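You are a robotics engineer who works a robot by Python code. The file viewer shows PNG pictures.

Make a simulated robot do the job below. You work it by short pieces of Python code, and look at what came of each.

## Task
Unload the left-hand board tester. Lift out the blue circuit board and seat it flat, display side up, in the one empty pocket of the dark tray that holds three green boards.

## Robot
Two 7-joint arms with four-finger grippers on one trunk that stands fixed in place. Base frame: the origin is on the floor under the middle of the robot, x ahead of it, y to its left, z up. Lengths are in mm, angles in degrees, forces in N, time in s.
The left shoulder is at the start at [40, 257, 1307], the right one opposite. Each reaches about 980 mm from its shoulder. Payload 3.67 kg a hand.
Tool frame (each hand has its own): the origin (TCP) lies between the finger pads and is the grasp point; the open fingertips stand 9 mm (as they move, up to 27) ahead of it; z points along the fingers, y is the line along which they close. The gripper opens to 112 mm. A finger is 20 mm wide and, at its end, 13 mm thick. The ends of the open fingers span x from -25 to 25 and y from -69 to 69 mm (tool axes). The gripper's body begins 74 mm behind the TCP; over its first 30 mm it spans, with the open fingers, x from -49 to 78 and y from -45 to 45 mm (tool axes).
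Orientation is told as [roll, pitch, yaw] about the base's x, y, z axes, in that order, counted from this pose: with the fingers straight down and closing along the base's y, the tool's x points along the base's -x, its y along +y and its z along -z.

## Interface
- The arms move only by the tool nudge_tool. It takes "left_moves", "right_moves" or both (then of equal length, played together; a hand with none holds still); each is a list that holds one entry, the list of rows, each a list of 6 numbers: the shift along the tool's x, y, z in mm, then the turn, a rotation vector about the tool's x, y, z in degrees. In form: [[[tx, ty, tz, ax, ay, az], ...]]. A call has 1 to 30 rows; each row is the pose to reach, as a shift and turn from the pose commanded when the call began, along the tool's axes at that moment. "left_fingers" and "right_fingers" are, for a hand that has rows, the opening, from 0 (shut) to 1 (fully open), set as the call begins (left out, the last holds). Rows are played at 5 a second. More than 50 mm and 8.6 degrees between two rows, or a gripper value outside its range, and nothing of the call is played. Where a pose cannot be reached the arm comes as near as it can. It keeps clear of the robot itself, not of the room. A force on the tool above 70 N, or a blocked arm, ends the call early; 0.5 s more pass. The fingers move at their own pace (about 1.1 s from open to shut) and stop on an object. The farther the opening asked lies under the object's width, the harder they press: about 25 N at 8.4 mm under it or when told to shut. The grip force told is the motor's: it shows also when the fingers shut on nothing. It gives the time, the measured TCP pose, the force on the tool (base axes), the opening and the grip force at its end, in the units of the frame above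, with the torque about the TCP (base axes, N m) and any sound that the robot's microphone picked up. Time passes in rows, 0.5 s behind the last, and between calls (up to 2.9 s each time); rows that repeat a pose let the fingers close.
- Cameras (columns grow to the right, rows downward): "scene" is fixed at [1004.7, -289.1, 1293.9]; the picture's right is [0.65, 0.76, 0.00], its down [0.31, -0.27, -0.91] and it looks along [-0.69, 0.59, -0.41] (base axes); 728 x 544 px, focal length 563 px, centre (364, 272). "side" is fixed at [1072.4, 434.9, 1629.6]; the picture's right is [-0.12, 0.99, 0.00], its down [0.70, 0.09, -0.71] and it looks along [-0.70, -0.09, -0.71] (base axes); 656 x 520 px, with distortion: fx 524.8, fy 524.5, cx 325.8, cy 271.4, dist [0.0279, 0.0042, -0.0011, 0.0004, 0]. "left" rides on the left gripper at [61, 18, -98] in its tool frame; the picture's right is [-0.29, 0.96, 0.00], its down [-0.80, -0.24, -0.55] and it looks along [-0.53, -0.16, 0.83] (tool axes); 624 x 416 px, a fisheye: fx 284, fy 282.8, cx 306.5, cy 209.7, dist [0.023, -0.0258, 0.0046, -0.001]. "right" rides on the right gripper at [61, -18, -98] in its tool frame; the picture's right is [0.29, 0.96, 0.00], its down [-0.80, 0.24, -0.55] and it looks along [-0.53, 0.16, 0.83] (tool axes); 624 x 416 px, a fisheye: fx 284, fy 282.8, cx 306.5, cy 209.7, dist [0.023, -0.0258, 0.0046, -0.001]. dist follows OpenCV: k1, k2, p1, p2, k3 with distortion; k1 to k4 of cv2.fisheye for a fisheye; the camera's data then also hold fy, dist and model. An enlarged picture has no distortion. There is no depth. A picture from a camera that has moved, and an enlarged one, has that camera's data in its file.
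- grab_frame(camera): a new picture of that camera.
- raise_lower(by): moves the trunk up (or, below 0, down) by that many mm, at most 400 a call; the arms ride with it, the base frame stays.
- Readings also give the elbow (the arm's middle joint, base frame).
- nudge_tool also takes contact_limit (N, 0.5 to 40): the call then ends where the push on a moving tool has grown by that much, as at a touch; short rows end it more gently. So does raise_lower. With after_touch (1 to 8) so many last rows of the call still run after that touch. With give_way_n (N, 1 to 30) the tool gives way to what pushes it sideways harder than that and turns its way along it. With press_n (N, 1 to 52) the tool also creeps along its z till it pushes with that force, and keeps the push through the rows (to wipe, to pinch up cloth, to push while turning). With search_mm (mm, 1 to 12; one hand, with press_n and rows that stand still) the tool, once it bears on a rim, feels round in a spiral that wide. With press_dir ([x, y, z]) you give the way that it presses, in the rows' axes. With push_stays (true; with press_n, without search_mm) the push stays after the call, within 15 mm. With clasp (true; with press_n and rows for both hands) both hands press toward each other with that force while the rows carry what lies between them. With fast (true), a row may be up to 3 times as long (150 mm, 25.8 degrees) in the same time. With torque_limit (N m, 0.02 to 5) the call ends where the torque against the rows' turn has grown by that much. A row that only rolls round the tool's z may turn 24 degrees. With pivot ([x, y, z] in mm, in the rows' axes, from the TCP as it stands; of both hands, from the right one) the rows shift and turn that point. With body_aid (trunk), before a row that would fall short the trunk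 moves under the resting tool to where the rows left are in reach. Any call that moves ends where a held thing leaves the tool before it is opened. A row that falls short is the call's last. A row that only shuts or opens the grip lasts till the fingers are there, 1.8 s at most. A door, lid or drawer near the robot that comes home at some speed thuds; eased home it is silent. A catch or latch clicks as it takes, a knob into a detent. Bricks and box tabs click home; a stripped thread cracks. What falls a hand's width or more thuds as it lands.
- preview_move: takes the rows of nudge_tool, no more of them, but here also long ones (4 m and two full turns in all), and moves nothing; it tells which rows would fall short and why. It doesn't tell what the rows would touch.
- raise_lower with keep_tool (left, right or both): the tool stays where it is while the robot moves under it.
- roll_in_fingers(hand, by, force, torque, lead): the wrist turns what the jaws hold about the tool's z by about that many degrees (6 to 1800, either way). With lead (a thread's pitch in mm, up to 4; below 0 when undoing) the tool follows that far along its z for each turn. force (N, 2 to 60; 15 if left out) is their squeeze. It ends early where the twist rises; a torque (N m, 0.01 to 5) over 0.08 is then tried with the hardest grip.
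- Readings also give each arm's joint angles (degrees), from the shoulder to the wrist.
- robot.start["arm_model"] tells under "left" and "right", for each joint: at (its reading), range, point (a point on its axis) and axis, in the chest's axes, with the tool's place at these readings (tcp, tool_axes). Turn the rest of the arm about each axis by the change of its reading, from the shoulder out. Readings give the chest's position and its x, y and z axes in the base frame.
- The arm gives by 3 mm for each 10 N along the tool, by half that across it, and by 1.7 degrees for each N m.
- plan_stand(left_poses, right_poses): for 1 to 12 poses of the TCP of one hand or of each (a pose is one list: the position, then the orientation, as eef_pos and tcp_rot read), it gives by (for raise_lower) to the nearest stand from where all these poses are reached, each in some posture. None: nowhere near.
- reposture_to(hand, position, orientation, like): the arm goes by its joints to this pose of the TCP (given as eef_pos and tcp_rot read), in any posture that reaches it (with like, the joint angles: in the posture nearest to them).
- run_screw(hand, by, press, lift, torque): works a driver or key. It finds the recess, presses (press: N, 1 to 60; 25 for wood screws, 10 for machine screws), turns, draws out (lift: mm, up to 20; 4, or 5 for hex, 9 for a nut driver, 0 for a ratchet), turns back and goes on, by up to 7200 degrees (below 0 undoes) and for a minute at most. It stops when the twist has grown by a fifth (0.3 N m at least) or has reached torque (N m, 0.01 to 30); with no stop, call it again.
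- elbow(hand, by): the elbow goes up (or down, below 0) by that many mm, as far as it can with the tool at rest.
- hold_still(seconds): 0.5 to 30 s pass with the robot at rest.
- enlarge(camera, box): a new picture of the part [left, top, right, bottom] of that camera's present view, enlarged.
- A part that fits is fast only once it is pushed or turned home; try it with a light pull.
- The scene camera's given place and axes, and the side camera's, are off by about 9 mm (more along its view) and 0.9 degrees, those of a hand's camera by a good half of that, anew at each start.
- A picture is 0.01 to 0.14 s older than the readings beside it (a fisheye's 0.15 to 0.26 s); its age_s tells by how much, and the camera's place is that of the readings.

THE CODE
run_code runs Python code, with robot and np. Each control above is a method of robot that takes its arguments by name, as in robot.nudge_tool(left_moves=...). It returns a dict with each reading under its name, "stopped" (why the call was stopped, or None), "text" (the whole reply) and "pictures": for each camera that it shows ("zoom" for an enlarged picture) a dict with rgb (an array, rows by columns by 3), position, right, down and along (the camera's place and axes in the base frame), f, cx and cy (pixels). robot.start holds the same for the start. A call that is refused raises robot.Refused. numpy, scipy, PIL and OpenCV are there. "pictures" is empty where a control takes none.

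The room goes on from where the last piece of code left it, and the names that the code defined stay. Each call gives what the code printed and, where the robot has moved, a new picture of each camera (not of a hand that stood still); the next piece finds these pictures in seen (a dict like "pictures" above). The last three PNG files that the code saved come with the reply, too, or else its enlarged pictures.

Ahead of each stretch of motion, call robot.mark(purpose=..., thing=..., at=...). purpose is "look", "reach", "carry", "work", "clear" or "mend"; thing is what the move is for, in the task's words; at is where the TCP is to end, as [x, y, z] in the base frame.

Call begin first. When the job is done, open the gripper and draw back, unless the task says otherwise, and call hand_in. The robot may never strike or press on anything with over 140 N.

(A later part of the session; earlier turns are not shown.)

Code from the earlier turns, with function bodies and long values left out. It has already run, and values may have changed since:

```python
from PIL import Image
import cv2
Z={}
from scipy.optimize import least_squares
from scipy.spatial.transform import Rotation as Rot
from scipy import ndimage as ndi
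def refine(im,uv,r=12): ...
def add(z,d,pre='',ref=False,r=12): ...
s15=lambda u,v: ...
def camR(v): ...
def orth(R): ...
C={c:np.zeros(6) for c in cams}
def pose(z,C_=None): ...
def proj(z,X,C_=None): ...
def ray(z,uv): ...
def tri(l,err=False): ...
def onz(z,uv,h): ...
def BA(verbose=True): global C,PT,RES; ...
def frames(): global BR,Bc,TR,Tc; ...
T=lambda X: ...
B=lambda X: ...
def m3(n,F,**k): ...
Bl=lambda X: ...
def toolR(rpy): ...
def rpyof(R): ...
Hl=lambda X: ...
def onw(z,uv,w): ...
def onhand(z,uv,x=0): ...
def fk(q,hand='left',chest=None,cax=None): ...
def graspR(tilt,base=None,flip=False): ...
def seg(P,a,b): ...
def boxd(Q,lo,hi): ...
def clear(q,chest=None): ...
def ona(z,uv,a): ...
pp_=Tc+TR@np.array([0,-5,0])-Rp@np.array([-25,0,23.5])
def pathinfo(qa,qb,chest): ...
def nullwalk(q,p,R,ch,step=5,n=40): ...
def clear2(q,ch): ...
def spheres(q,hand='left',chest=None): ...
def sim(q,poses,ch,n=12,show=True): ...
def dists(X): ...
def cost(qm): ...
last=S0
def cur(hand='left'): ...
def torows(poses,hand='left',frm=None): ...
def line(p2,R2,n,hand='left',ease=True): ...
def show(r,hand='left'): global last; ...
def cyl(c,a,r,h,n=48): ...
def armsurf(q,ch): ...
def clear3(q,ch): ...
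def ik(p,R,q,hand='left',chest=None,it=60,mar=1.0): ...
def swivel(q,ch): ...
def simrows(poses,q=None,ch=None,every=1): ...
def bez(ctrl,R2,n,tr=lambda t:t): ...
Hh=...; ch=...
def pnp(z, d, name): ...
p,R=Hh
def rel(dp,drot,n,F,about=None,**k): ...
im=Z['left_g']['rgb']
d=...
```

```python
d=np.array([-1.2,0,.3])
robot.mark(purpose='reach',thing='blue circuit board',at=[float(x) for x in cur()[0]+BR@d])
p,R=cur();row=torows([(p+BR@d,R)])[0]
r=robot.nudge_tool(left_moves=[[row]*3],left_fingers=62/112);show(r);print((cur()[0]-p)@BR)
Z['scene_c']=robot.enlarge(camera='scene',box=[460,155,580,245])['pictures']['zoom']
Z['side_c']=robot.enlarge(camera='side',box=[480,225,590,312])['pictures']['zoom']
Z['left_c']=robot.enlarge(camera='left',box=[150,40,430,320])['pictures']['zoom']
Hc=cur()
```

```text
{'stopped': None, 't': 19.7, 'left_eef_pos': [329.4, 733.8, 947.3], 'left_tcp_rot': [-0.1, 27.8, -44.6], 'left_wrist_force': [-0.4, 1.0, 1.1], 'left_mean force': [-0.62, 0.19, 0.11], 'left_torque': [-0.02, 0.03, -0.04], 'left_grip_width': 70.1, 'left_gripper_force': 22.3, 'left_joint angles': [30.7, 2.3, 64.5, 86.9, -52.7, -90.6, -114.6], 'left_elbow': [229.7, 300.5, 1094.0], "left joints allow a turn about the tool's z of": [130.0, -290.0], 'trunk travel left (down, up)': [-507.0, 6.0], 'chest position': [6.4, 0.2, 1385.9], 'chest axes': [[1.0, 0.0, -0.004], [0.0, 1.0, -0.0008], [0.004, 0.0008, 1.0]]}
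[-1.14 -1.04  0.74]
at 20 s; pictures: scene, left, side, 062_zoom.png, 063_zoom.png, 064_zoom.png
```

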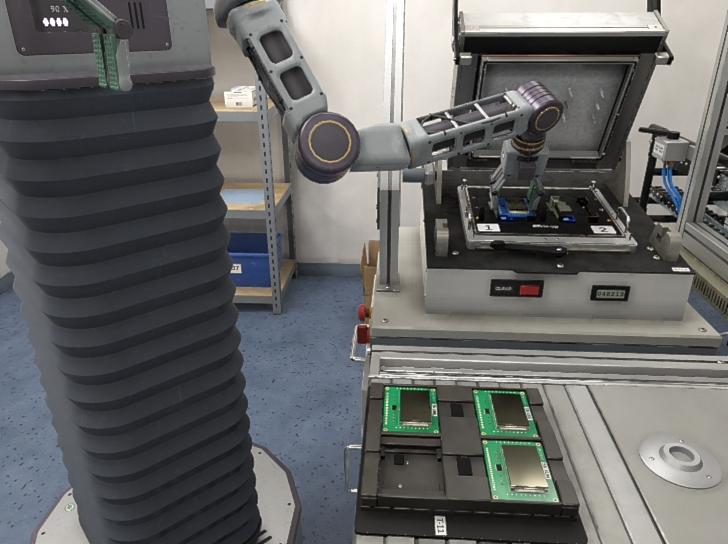

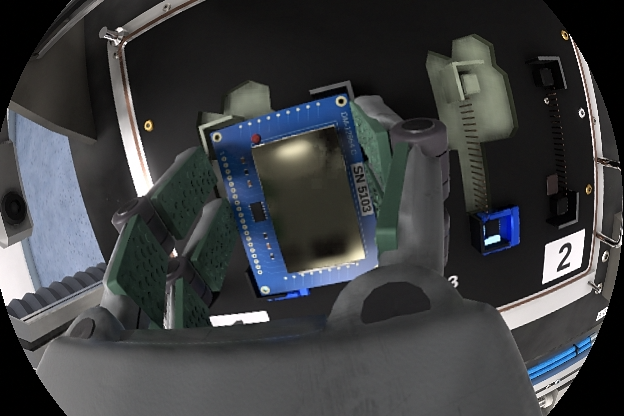

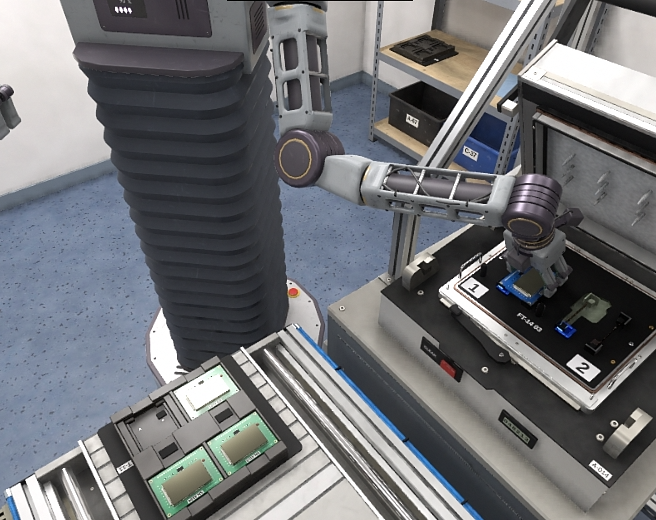

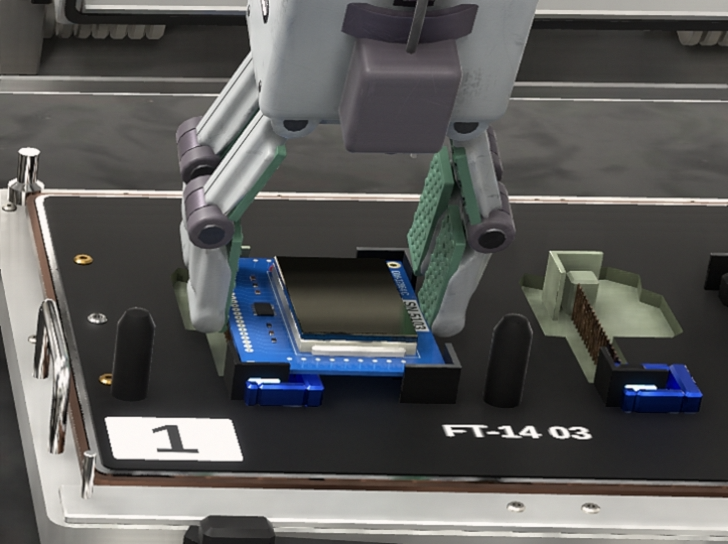

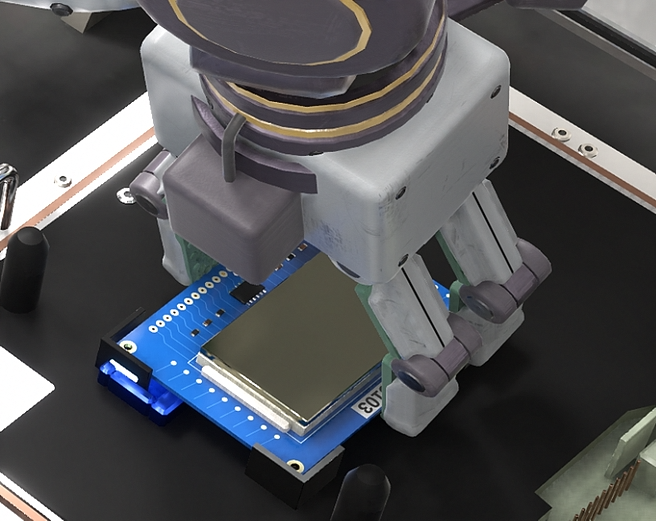

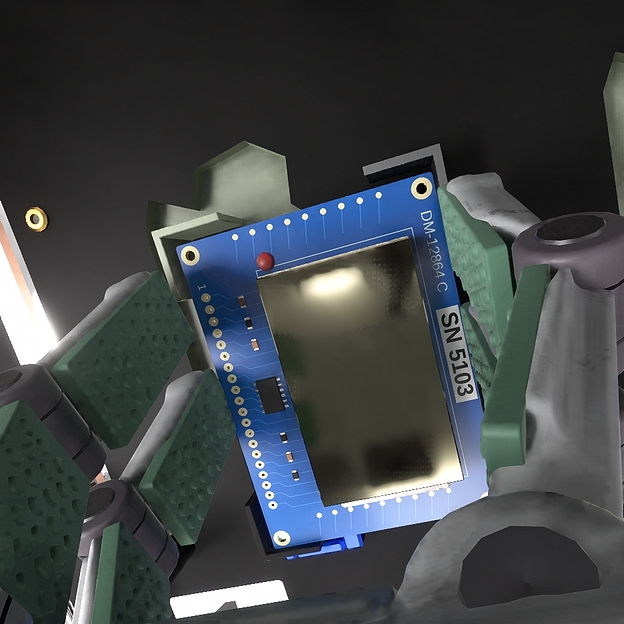

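```python
p,R=cur()
ps=[(p+BR@np.array(v,float),R) for v in[(0,0,4),(0,-.3,9),(0,-3,16),(0,-8,26),(0,-14,36)]]
robot.mark(purpose='carry',thing='blue circuit board',at=[float(x) for x in pp_])
r=robot.nudge_tool(left_moves=[torows(ps)],contact_limit=8);show(r);print((cur()[0]-p)@BR)
Z['scene_l']=robot.enlarge(camera='scene',box=[460,150,580,240])['pictures']['zoom']
Z['left_l']=robot.enlarge(camera='left',box=[150,40,430,320])['pictures']['zoom']
```

```text
{'stopped': None, 't': 21.8, 'left_eef_pos': [341.8, 718.9, 982.2], 'left_tcp_rot': [-0.2, 27.8, -44.6], 'left_wrist_force': [0.8, -0.4, -0.2], 'left_torque': [0.01, -0.03, 0.02], 'left_grip_width': 70.1, 'left_gripper_force': 22.5, 'left_joint angles': [32.3, 1.3, 61.9, 90.5, -54.5, -94.7, -115.8], 'left_elbow': [237.6, 292.1, 1096.4], "left joints allow a turn about the tool's z of": [130.0, -290.0], 'trunk travel left (down, up)': [-507.0, 6.0], 'chest position': [6.6, -0.1, 1385.9], 'chest axes': [[1.0, 0.0, -0.0041], [0.0, 1.0, -0.0007], [0.0041, 0.0007, 1.0]]}
[ -1.89 -14.56  37.12]
at 22 s; pictures: scene, left, side, 067_zoom.png, 068_zoom.png
```

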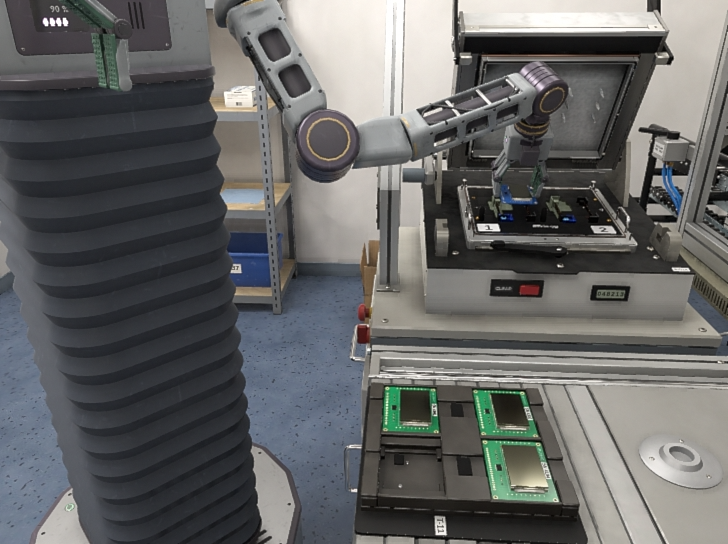

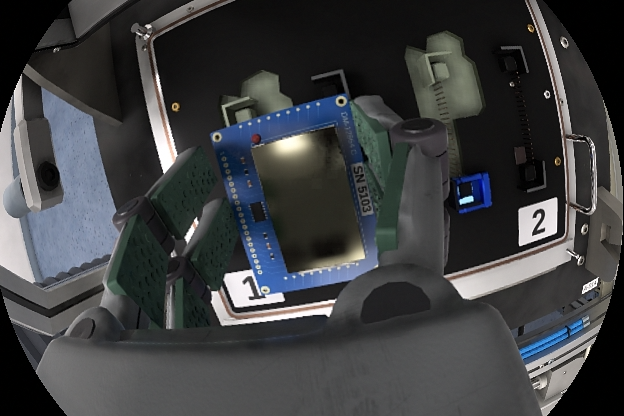

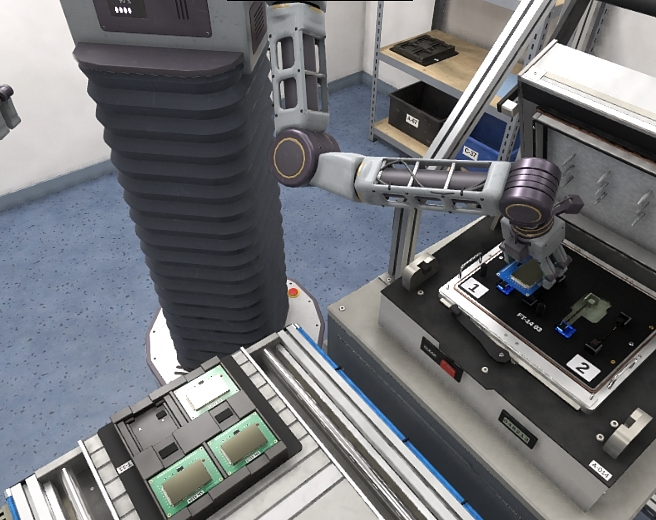

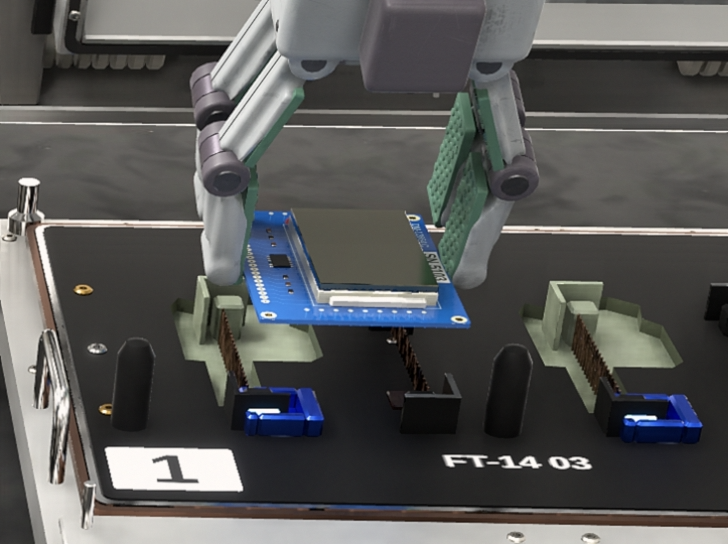

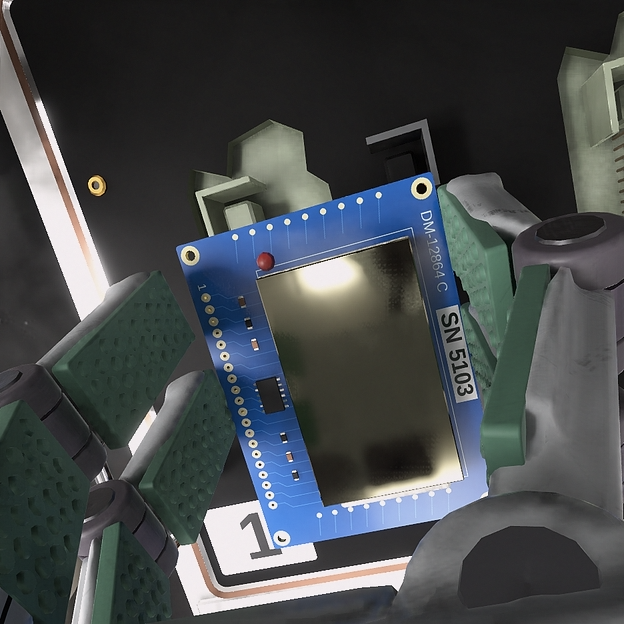

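```python
Rpl=TR@BR.T@Hc[1];ppl=Tc+TR@BR.T@(Hc[0]-Bc);print(ppl,rpyof(Rpl))
p,R=cur()
endp=ppl+[0,0,160]
ps=bez([p+BR@[10,-200,45],[660,430,995],endp],Rpl,26,lambda t:np.clip((t-.1)/.8,0,1))
q=simrows(ps,every=2)
for pp,RR in ps[:8]:
    b=pp+RR@Hc[1].T@(Bc+BR@[0,-47,-2]-Hc[0]);print(B(b))
rows=torows(ps);print(np.linalg.norm(np.diff(np.vstack([np.zeros(6),rows])[:,:3],axis=0),axis=1))
print(robot.preview_move(left_moves=[rows])['text'])
simrows([(ppl,Rpl)],q,ch-[0,0,130])
```

```text
[652.63  93.62 846.05] [ -0.01  20.27 -44.61]
0 [352. 710. 983.] [  33.    0.   61.   91.  -55.  -95. -115.] [ 244.  285. 1099.] sw 30.1 [147. 272. 129. 103.] [127.  32.  14.]
2 [377. 687. 986.] [  34.   -2.   59.   90.  -57.  -96. -112.] [ 251.  272. 1103.] sw 31.4 [163. 282. 148. 128.] [146.  61.  22.]
4 [408. 658. 989.] [  35.   -4.   56.   89.  -59.  -97. -109.] [ 260.  256. 1110.] sw 33.2 [183. 294. 172. 160.] [163.  98.  30.]
6 [444. 623. 991.] [  37.   -7.   54.   88.  -61.  -99. -105.] [ 270.  238. 1119.] sw 35.4 [206. 308. 200. 199.] [176. 144.  39.]
8 [482. 582. 994.] [  40.  -10.   51.   85.  -63. -100. -100.] [ 280.  219. 1129.] sw 37.8 [232. 323. 232. 244.] [200. 192.  49.]
10 [521. 534. 995.] [  42.  -13.   49.   82.  -64. -101.  -95.] [ 289.  198. 1142.] sw 40.2 [259. 339. 264. 291.] [233. 245.  76.]
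12 [557. 481. 997.] [  44.  -16.   47.   78.  -66. -102.  -89.] [ 297.  178. 1155.] sw 42.7 [286. 358. 293. 337.] [273. 302. 125.]
14 [589. 422. 998.] [  46.  -20.   45.   74.  -67. -102.  -83.] [ 302.  156. 1169.] sw 45.1 [312. 377. 322. 379.] [310. 340. 183.]
16 [615. 359. 999.] [  47.  -22.   41.   70.  -64. -105.  -75.] [ 301.  142. 1176.] sw 44.0 [327. 389. 340. 410.] [321. 347. 243.]
18 [ 634.  294. 1001.] [  46.  -22.   32.   65.  -57. -108.  -66.] [ 298.  138. 1174.] sw 38.3 [331. 393. 346. 419.] [322. 348. 300.]
20 [ 646.  228. 1002.] [  46.  -22.   23.   60.  -49. -111.  -57.] [ 298.  134. 1176.] sw 32.7 [333. 398. 356. 426.] [324. 350. 354.]
22 [ 651.  167. 1004.] [  46.  -22.   15.   55.  -42. -113.  -48.] [ 301.  130. 1183.] sw 27.0 [336. 401. 368. 435.] [326. 351. 369.]
24 [ 653.  115. 1005.] [  48.  -22.    8.   49.  -34. -114.  -40.] [ 308.  127. 1193.] sw 21.5 [343. 405. 383. 444.] [326. 352. 378.]
25 [ 653.   94. 1006.] [  50.  -22.    5.   47.  -30. -114.  -37.] [ 311.  125. 1199.] sw 18.8 [347. 407. 390. 447.] [326. 353. 382.]
[ -1.27 -74.43  37.99]
[ -0.53 -89.85  41.32]
[   0.26 -107.65   45.06]
[   1.01 -127.7    49.2 ]
[   1.64 -149.93   53.86]
[   1.99 -174.03   58.74]
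[   1.9  -199.83   63.78]
[   1.2  -227.13   68.95]
[13.2  15.79 18.2  20.43 22.48 24.35 26.03 27.53 28.85 30.   31.   31.85 32.57 33.17 33.65 34.01 34.22 34.25 34.07 33.6  32.79 31.56 29.86 27.62 24.79 21.35]
every row is in reach
0 [653.  94. 846.] [  49.  -21.    6.   43.  -30. -110.  -35.] [ 312.  128. 1067.] sw 19.2 [294. 430. 342. 474.] [264. 335. 310.]
at 22 s; pictures: scene, side
```

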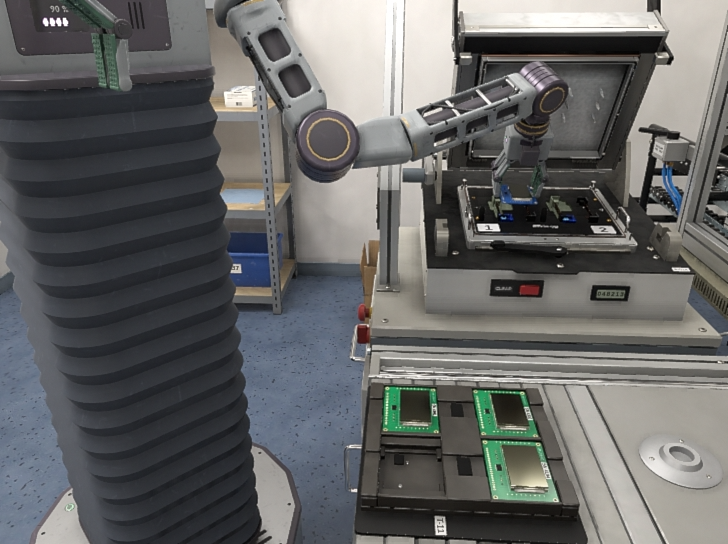

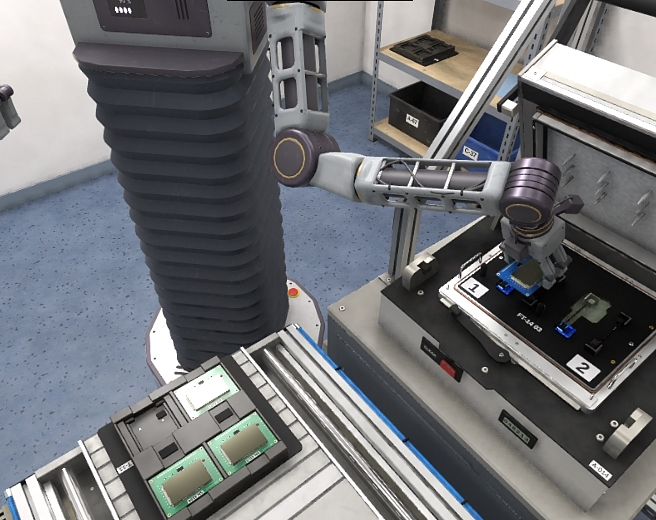

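```python
p,R=cur()
endp=ppl+[0,0,135]
ps=bez([p+BR@[10,-200,45],[660,430,990],endp],Rpl,26,lambda t:np.clip((t-.1)/.8,0,1))
rows=torows(ps);pv=robot.preview_move(left_moves=[rows])['text'];print(pv)
if pv.startswith('every'):
    robot.mark(purpose='carry',thing='blue circuit board',at=[float(x) for x in ppl])
    r=robot.nudge_tool(left_moves=[rows]);show(r)
    p,R=cur()
    if r['stopped'] is None and np.linalg.norm(p-endp)<15 and last['left_grip_width']>68:
        show(robot.raise_lower(by=float(ppl[2]+25-p[2])))
    Z['scene_a']=robot.enlarge(camera='scene',box=[345,400,485,505])['pictures']['zoom']
    Z['side_a']=robot.enlarge(camera='side',box=[90,375,215,474])['pictures']['zoom']
    Z['left_a']=robot.enlarge(camera='left',box=[150,40,430,320])['pictures']['zoom']
```

```text
every row is in reach
{'stopped': None, 't': 27.8, 'left_eef_pos': [652.5, 93.1, 983.5], 'left_tcp_rot': [0.2, 20.1, -44.3], 'left_wrist_force': [0.1, -0.2, -0.7], 'left_torque': [0.03, 0.01, 0.01], 'left_grip_width': 70.1, 'left_gripper_force': 22.1, 'left_joint angles': [49.3, -18.0, -2.5, 44.1, -20.5, -112.0, -32.3], 'left_elbow': [313.8, 148.0, 1193.1], "left joints allow a turn about the tool's z of": [150.0, -10.0], 'trunk travel left (down, up)': [-507.0, 6.0], 'chest position': [6.6, -2.3, 1384.6], 'chest axes': [[1.0, 0.0, -0.005], [0.0, 1.0, 0.0012], [0.005, -0.0012, 1.0]]}
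{'stopped': None, 't': 29.8, 'left_eef_pos': [652.3, 95.3, 873.3], 'left_tcp_rot': [0.2, 20.1, -44.3], 'left_wrist_force': [0.7, -0.8, -0.3], 'left_torque': [0.01, 0.02, -0.03], 'left_grip_width': 70.1, 'left_gripper_force': 22.1, 'left_joint angles': [49.4, -17.9, -2.6, 44.1, -20.3, -112.0, -32.3], 'left_elbow': [315.8, 144.1, 1082.5], 'trunk travel left (down, up)': [-395.0, 119.0], 'chest position': [6.1, -1.8, 1273.1], 'chest axes': [[1.0, 0.0, -0.0049], [0.0, 1.0, 0.0012], [0.0049, -0.0012, 1.0]]}
at 30 s; pictures: scene, right, left, side, 075_zoom.png, 076_zoom.png, 077_zoom.png
```

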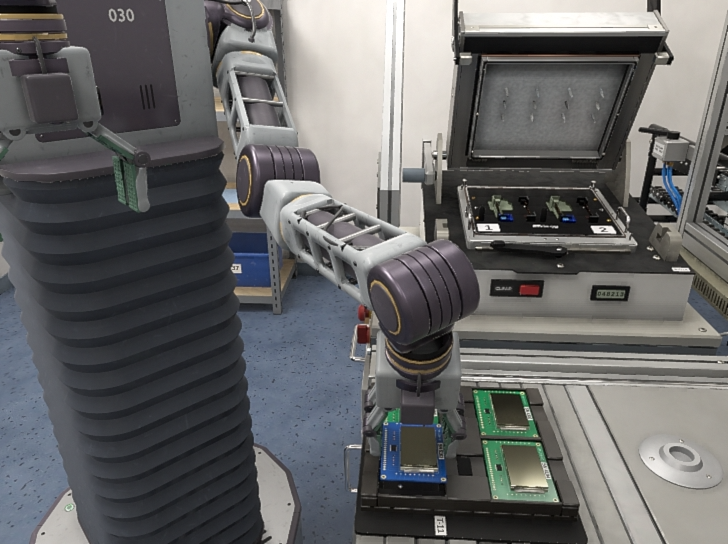

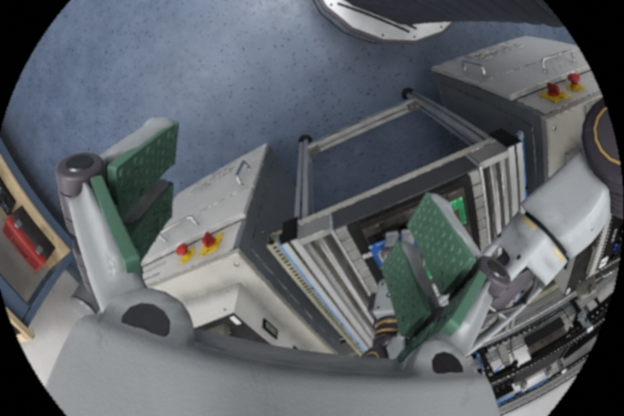

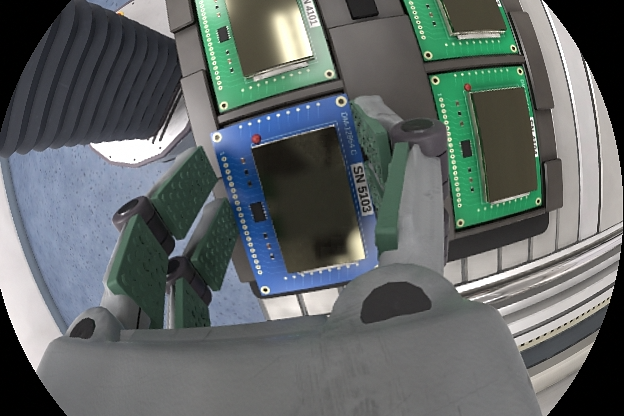

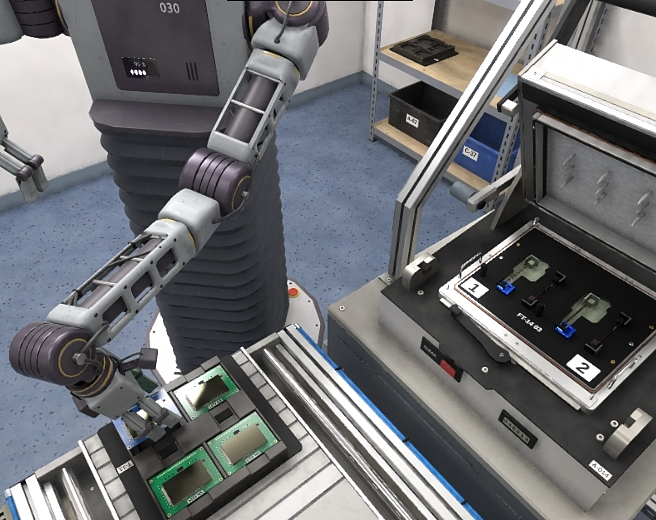

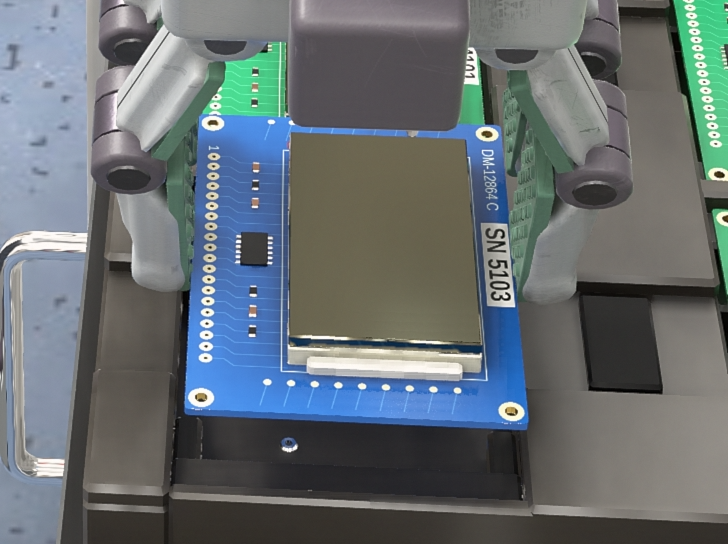

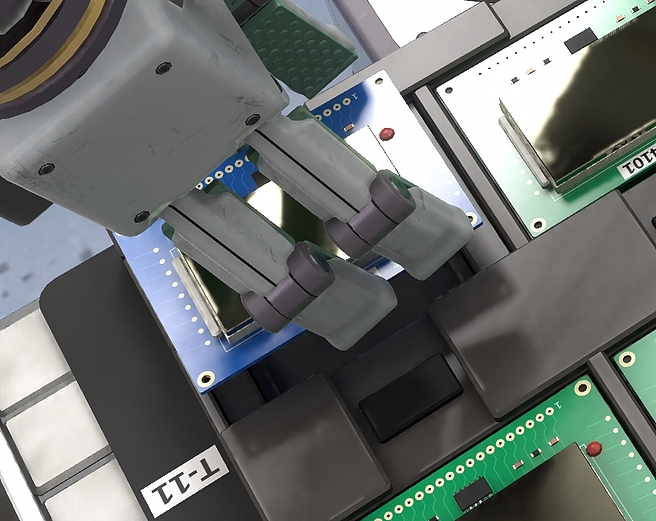

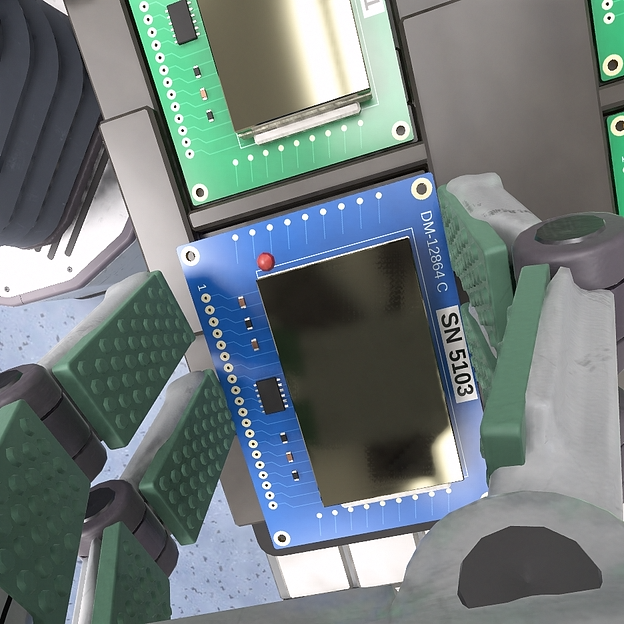

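```python
HB={'P':[-32,43.55,0],'Q':[-32,-43.55,0],'R':[32,43.55,0],'S':[32,-43.55,0]}
def ref2(im,uv,r):
    # centroid of the pale ring nearest to uv
    u,v=int(round(uv[0])),int(round(uv[1]))
    if u<r or v<r or u+r>=im.shape[1] or v+r>=im.shape[0]:return None
    p=cv2.resize(im[v-r:v+r+1,u-r:u+r+1].astype(float),None,fx=4,fy=4,interpolation=cv2.INTER_CUBIC)
    s=np.maximum(p[...,1],p[...,2])-p[...,0]
    if (s>40).sum()<50:return None
    m=p[...,0]>0.5*(np.percentile(p[...,0],97)+np.median(p[...,0][s>40]))
    m=ndi.binary_opening(ndi.binary_fill_holes(m),iterations=6);lab,n=ndi.label(m)
    if n==0:return None
    l=1+np.argmax(ndi.sum(m,lab,range(1,n+1)));cy,cx=ndi.center_of_mass(lab==l)
    return np.array([u-r+(cx+.5)/4-.5,v-r+(cy+.5)/4-.5])
def leftpose(name,zs,c0):
    for z in zs:Z[name+'_'+z.split('_')[1]]=Z[z]
    ks=[name+'_'+z.split('_')[1] for z in zs];C[name]=c0.copy()
    for rr in(26,16):
        d=[]
        for k in ks:
            for n in['g1Q','g1S','g3Q','g3S','g4P','g4Q','g4R','g4S']:
                uv=ref2(Z[k]['rgb'],proj(k,PT[n]),rr)
                if uv is not None:d.append((k,n,uv))
        f=lambda c:np.concatenate([proj(k,PT[n],{name:c})-uv for k,n,uv in d])
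        s=least_squares(f,C[name],loss='cauchy' if rr==16 else 'soft_l1');C[name]=s.x
    print(name,s.x,[(k,n,e.round(1)) for (k,n,uv),e in zip(d,s.fun.reshape(-1,2))])
Z['left_a2']=robot.enlarge(camera='left',box=[390,30,570,240])['pictures']['zoom']
leftpose('la',['left_a','left_a2'],np.array([6,4,4,-.5,-.5,-1.]))
def boardpose(d):
    def f(x):
        Rb=TR@Rot.from_rotvec(np.radians(x[3:])).as_matrix()
        return np.concatenate([proj(z,Tc+TR@x[:3]+Rb@np.array(HB[n]))-np.array(uv) for z,n,uv in d])
    s=least_squares(f,np.array([0,0,10,0,0,0.]));print('board in pocket frame',s.x,'res',s.fun.round(1));return s.x
d1=[('scene_a',n,ref2(Z['scene_a']['rgb'],uv,18)) for n,uv in dict(P=(213,123),R=(487,134),Q=(201,397),S=(511,412)).items()]
d2=[('side_a','S',(205,379)),('side_a','P',(379,81))]
d3=[('la_a',n,ref2(Z['left_a']['rgb'],uv,16)) for n,uv in dict(P=(191,256),R=(421,188),Q=(282,538)).items()]
print(d1,d3)
boardpose(d1+d2);boardpose(d1+d3);xa=boardpose(d1+d2+d3)
```

```text
la [ 7.55  9.05  9.64 -0.42 -0.08 -0.74] [('la_a', 'g1Q', array([-0. ,  0.1])), ('la_a', 'g1S', array([ 0.3, -0.1])), ('la_a2', 'g1S', array([ 0. , -0.1])), ('la_a2', 'g3Q', array([-0.1, -0.1])), ('la_a2', 'g3S', array([-0., -0.])), ('la_a2', 'g4P', array([-0.1, -0. ])), ('la_a2', 'g4Q', array([-0.1,  0.1])), ('la_a2', 'g4R', array([-0. , -0.1])), ('la_a2', 'g4S', array([-0. ,  0.1]))]
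[('scene_a', 'P', array([212.43, 122.8 ])), ('scene_a', 'R', array([486.63, 133.63])), ('scene_a', 'Q', array([200.65, 397.08])), ('scene_a', 'S', array([510.99, 411.11]))] [('la_a', 'P', array([188.  , 255.23])), ('la_a', 'R', array([421.22, 188.17])), ('la_a', 'Q', array([281.5, 538.1]))]
board in pocket frame [ 0.87 -4.25 25.78 -0.16 -0.03  0.14] res [-0.3 -0.1  0.3 -0.1 -0.6 -0.1  0.1 -0.1  0.4  0.5 -0.2  0.6]
board in pocket frame [ 1.   -4.27 25.68 -0.13 -0.13  0.15] res [ 0.2  0.4  0.9  0.   0.   0.6  0.8  0.2 -0.4 -0.1 -0.6 -0.8 -1.8  0.7]
board in pocket frame [ 0.97 -4.28 25.75 -0.11 -0.16  0.12] res [ 0.1  0.2  0.8 -0.2 -0.2  0.5  0.6  0.   0.3  0.7 -0.1  1.  -0.6 -0.1 -0.6 -0.7 -2.   0.8]
at 30 s; pictures: 079_zoom.png
```

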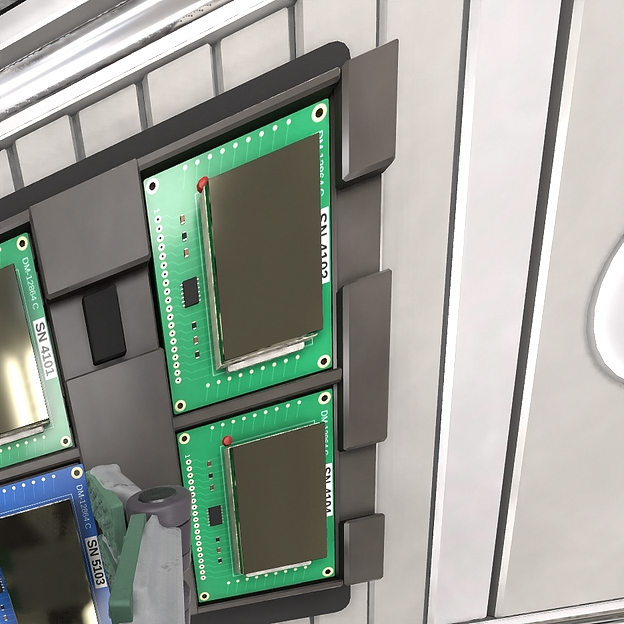

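```python
robot.mark(purpose='carry',thing='blue circuit board',at=[float(x) for x in cur()[0]+TR@np.array([-.95,4.27,-21.5])])
r=rel([-.95,4.27,-17.8],[0,0,0],4,TR,contact_limit=6)
def measure(tag,guess):
    Z['scene_'+tag]=robot.enlarge(camera='scene',box=[345,410,485,515])['pictures']['zoom']
    Z['left_'+tag+'2']=robot.enlarge(camera='left',box=[390,30,570,240])['pictures']['zoom']
    Z['side_'+tag]=robot.enlarge(camera='side',box=[90,375,215,474])['pictures']['zoom']
    Z['left_'+tag]=robot.enlarge(camera='left',box=[150,40,430,320])['pictures']['zoom']
    leftpose('l'+tag,['left_'+tag,'left_'+tag+'2'],C['la'])
    d=[]
    for n in 'PQRS':
        uv=ref2(Z['scene_'+tag]['rgb'],proj('scene_'+tag,Tc+TR@(np.array(guess)+HB[n])),18)
        if uv is not None:d.append(('scene_'+tag,n,uv))
    d+=[('l'+tag+'_'+tag,n,ref2(Z['left_'+tag]['rgb'],uv,16)) for n,uv in dict(R=(421,188),Q=(282,538)).items()]
    print(d)
    for c in('scene_','side_','left_'):Image.fromarray(Z[c+tag]['rgb']).save(c+tag+'.png')
    return boardpose(d)
xb=measure('m',[0,0,8])
```

```text
{'stopped': None, 't': 30.9, 'left_eef_pos': [648.6, 95.5, 856.0], 'left_tcp_rot': [0.0, 19.9, -44.5], 'left_wrist_force': [0.0, 0.7, 3.8], 'left_torque': [-0.19, 0.03, -0.01], 'left_grip_width': 70.1, 'left_gripper_force': 22.4, 'left_joint angles': [48.3, -17.6, -2.6, 43.5, -20.1, -110.2, -32.1], 'left_elbow': [312.1, 148.8, 1075.3], "left joints allow a turn about the tool's z of": [150.0, -10.0], 'trunk travel left (down, up)': [-395.0, 119.0], 'chest position': [5.9, -1.8, 1273.3], 'chest axes': [[1.0, 0.0, -0.0047], [0.0, 1.0, 0.0013], [0.0047, -0.0013, 1.0]]}
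moved [ -2.47   2.76 -17.3 ] asked [ -0.95   4.27 -17.8 ] turn [-0.2   0.19 -0.13]
lm [ 7.63  9.29  7.72  0.11 -0.08 -0.88] [('lm_m', 'g1Q', array([-0., -0.])), ('lm_m', 'g1S', array([0.1, 0.1])), ('lm_m2', 'g1S', array([-0.1, -0.1])), ('lm_m2', 'g3Q', array([-0. , -0.1])), ('lm_m2', 'g4P', array([-0., -0.]))]
[('scene_m', 'P', array([206.7 , 120.21])), ('scene_m', 'Q', array([194.54, 395.47])), ('scene_m', 'R', array([476.68, 131.78])), ('scene_m', 'S', array([499.39, 410.19])), ('lm_m', 'R', array([421.2 , 188.18])), ('lm_m', 'Q', array([281.5 , 538.11]))]
board in pocket frame [-0.31 -0.75  8.24 -0.29  0.21  0.23] res [-0.4 -0.  -0.2  0.   0.2  0.   0.7  0.   0.1  0.1 -0.6 -0.2]
at 31 s; pictures: scene, left, side, scene_m.png, side_m.png, left_m.png
```

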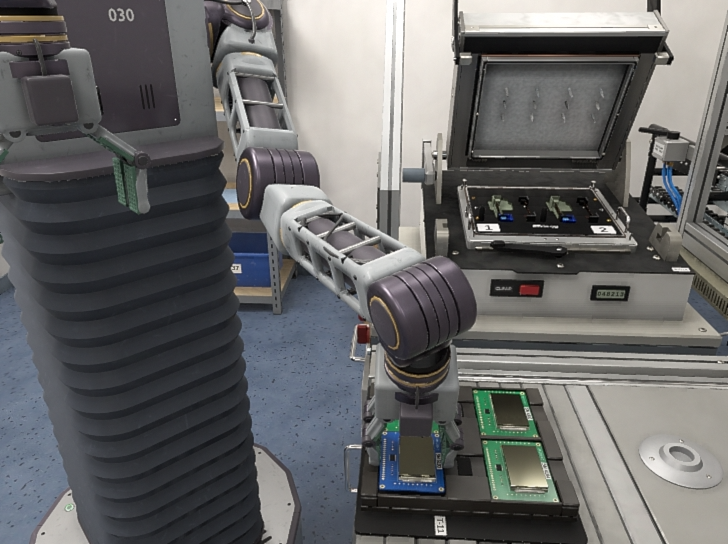

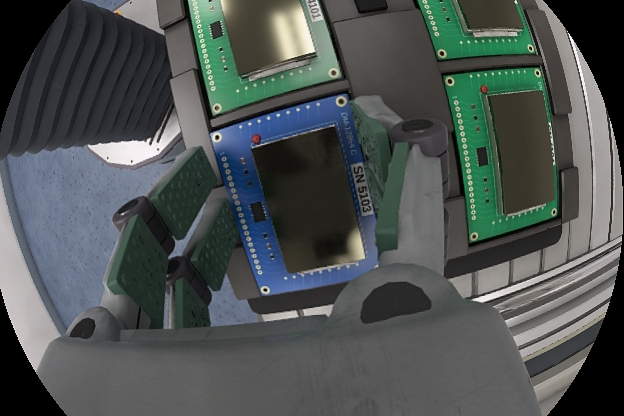

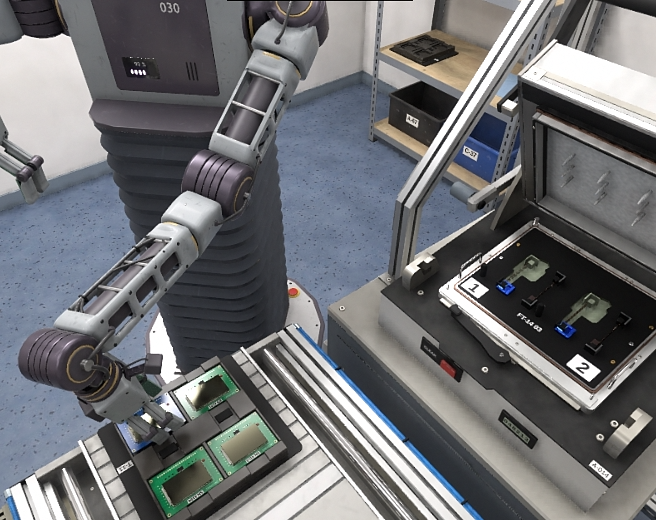

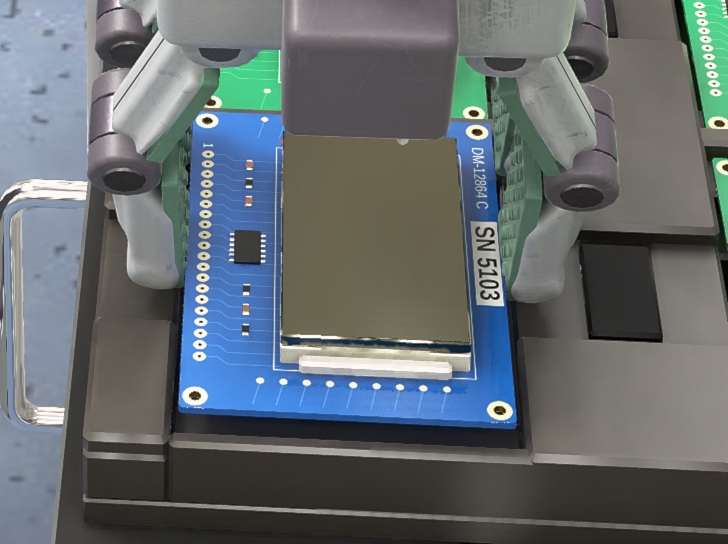

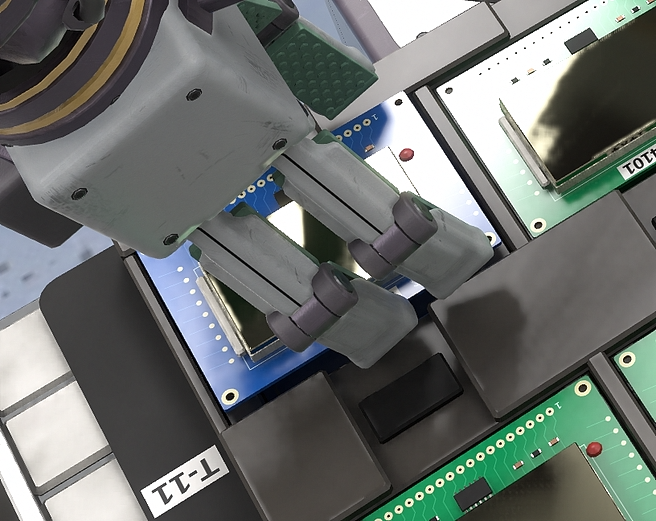

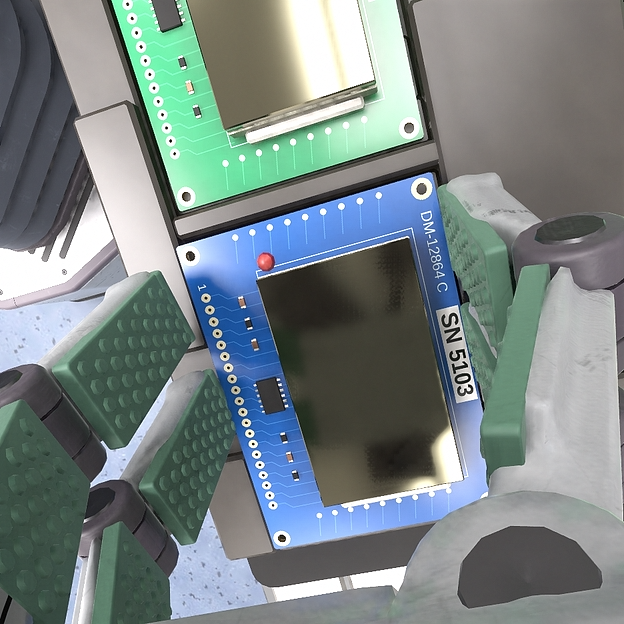

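```python
g=robot.grab_frame(camera='scene');print(g.keys())
Z['scene_f1']=robot.enlarge(camera='scene',box=[345,430,425,490])['pictures']['zoom']
Z['right_f1']=robot.enlarge(camera='right',box=[335,190,445,300])['pictures']['zoom']
m3('tip L',T,scene_m=(181,287),lm_m=(238,420))
print('TCP',T(cur()[0]))
F=np.array(last['left_wrist_force'])+[0,0,.5];tq=np.array(last['left_torque']);print(np.cross(F,tq)/(F@F)*1000@TR)
d=[('scene_m',n,uv) for n,uv in dict(P=(206.7,120.2),Q=(194.5,395.5),R=(476.7,131.8),S=(499.4,410.2)).items()]+[('side_m','S',(230,396)),('side_m','P',(398,102))]
boardpose(d)
```

```text
dict_keys(['stopped', 'text', 'taken', 'pictures'])
tip L [-36.41  -6.44   2.39] [636.21  53.36 820.88] [0.04, 0.04]
TCP [ 2.19 14.53 37.51]
[-35.55 -25.3    7.01]
board in pocket frame [-0.37 -0.67  8.21 -0.3   0.16  0.19] res [-0.5 -0.1 -0.5 -0.2  0.  -0.2  0.2 -0.2 -0.1  1.   0.3  0.4]
at 31 s; pictures: 087_zoom.png, 088_zoom.png
```

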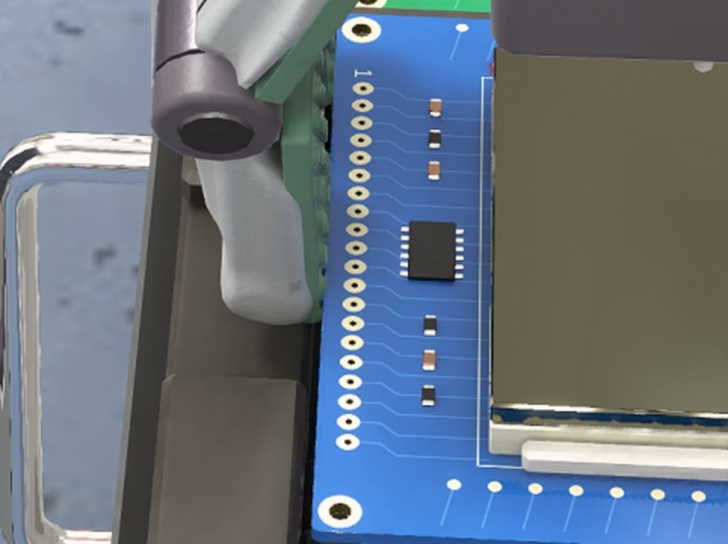

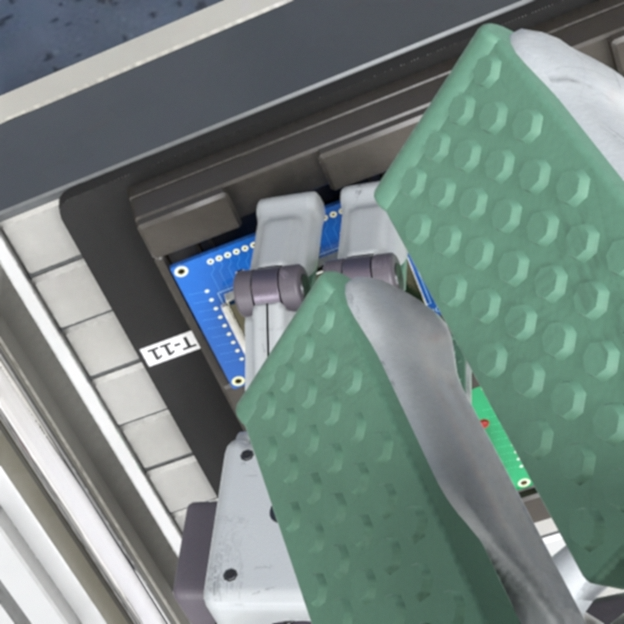

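```python
robot.mark(purpose='carry',thing='blue circuit board',at=[float(x) for x in cur()[0]+TR@np.array([.2,.5,.6])])
r=rel([.2,.5,.6],[0,0,0],1,TR)
xb=measure('n',[0,0,8.3])
```

```text
{'stopped': None, 't': 31.2, 'left_eef_pos': [648.5, 95.5, 856.0], 'left_tcp_rot': [0.0, 19.9, -44.5], 'left_wrist_force': [1.1, -1.5, 2.9], 'left_torque': [-0.13, 0.02, 0.02], 'left_grip_width': 70.1, 'left_gripper_force': 22.4, 'left_joint angles': [48.3, -17.6, -2.6, 43.5, -20.1, -110.2, -32.1], 'left_elbow': [312.1, 148.8, 1075.3], "left joints allow a turn about the tool's z of": [150.0, -10.0], 'trunk travel left (down, up)': [-395.0, 119.0], 'chest position': [5.8, -1.9, 1273.2], 'chest axes': [[1.0, 0.0, -0.0046], [0.0, 1.0, 0.0014], [0.0046, -0.0014, 1.0]]}
moved [-0.07  0.07  0.  ] asked [0.2 0.5 0.6] turn [0. 0. 0.]
ln [13.15 -9.6   4.14 -7.26 -2.22 -1.11] [('ln_n', 'g1Q', array([0.2, 0.5])), ('ln_n', 'g1S', array([-0.1, -0.3])), ('ln_n2', 'g1S', array([-0.2, -0.2])), ('ln_n2', 'g3Q', array([ 7.9, -3.3])), ('ln_n2', 'g4P', array([ 5.8, -0.1])), ('ln_n2', 'g4R', array([-0.1,  0.2])), ('ln_n2', 'g4S', array([-0.1,  4.4]))]
[('scene_n', 'P', array([206.72, 120.47])), ('scene_n', 'Q', array([194.6 , 395.11])), ('scene_n', 'R', array([476.59, 132.  ])), ('scene_n', 'S', array([499.49, 409.73])), ('ln_n', 'R', array([421.2 , 188.18])), ('ln_n', 'Q', array([281.48, 538.11]))]
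board in pocket frame [-0.34 -1.67  9.53 -1.04  1.26  0.53] res [-1.6 -1.7  0.7 -4.5 -0.7  1.5  2.  -1.3 -2.2 10.3  5.  -9.9]
at 31 s; pictures: scene, side, scene_n.png, side_n.png, left_n.png
```

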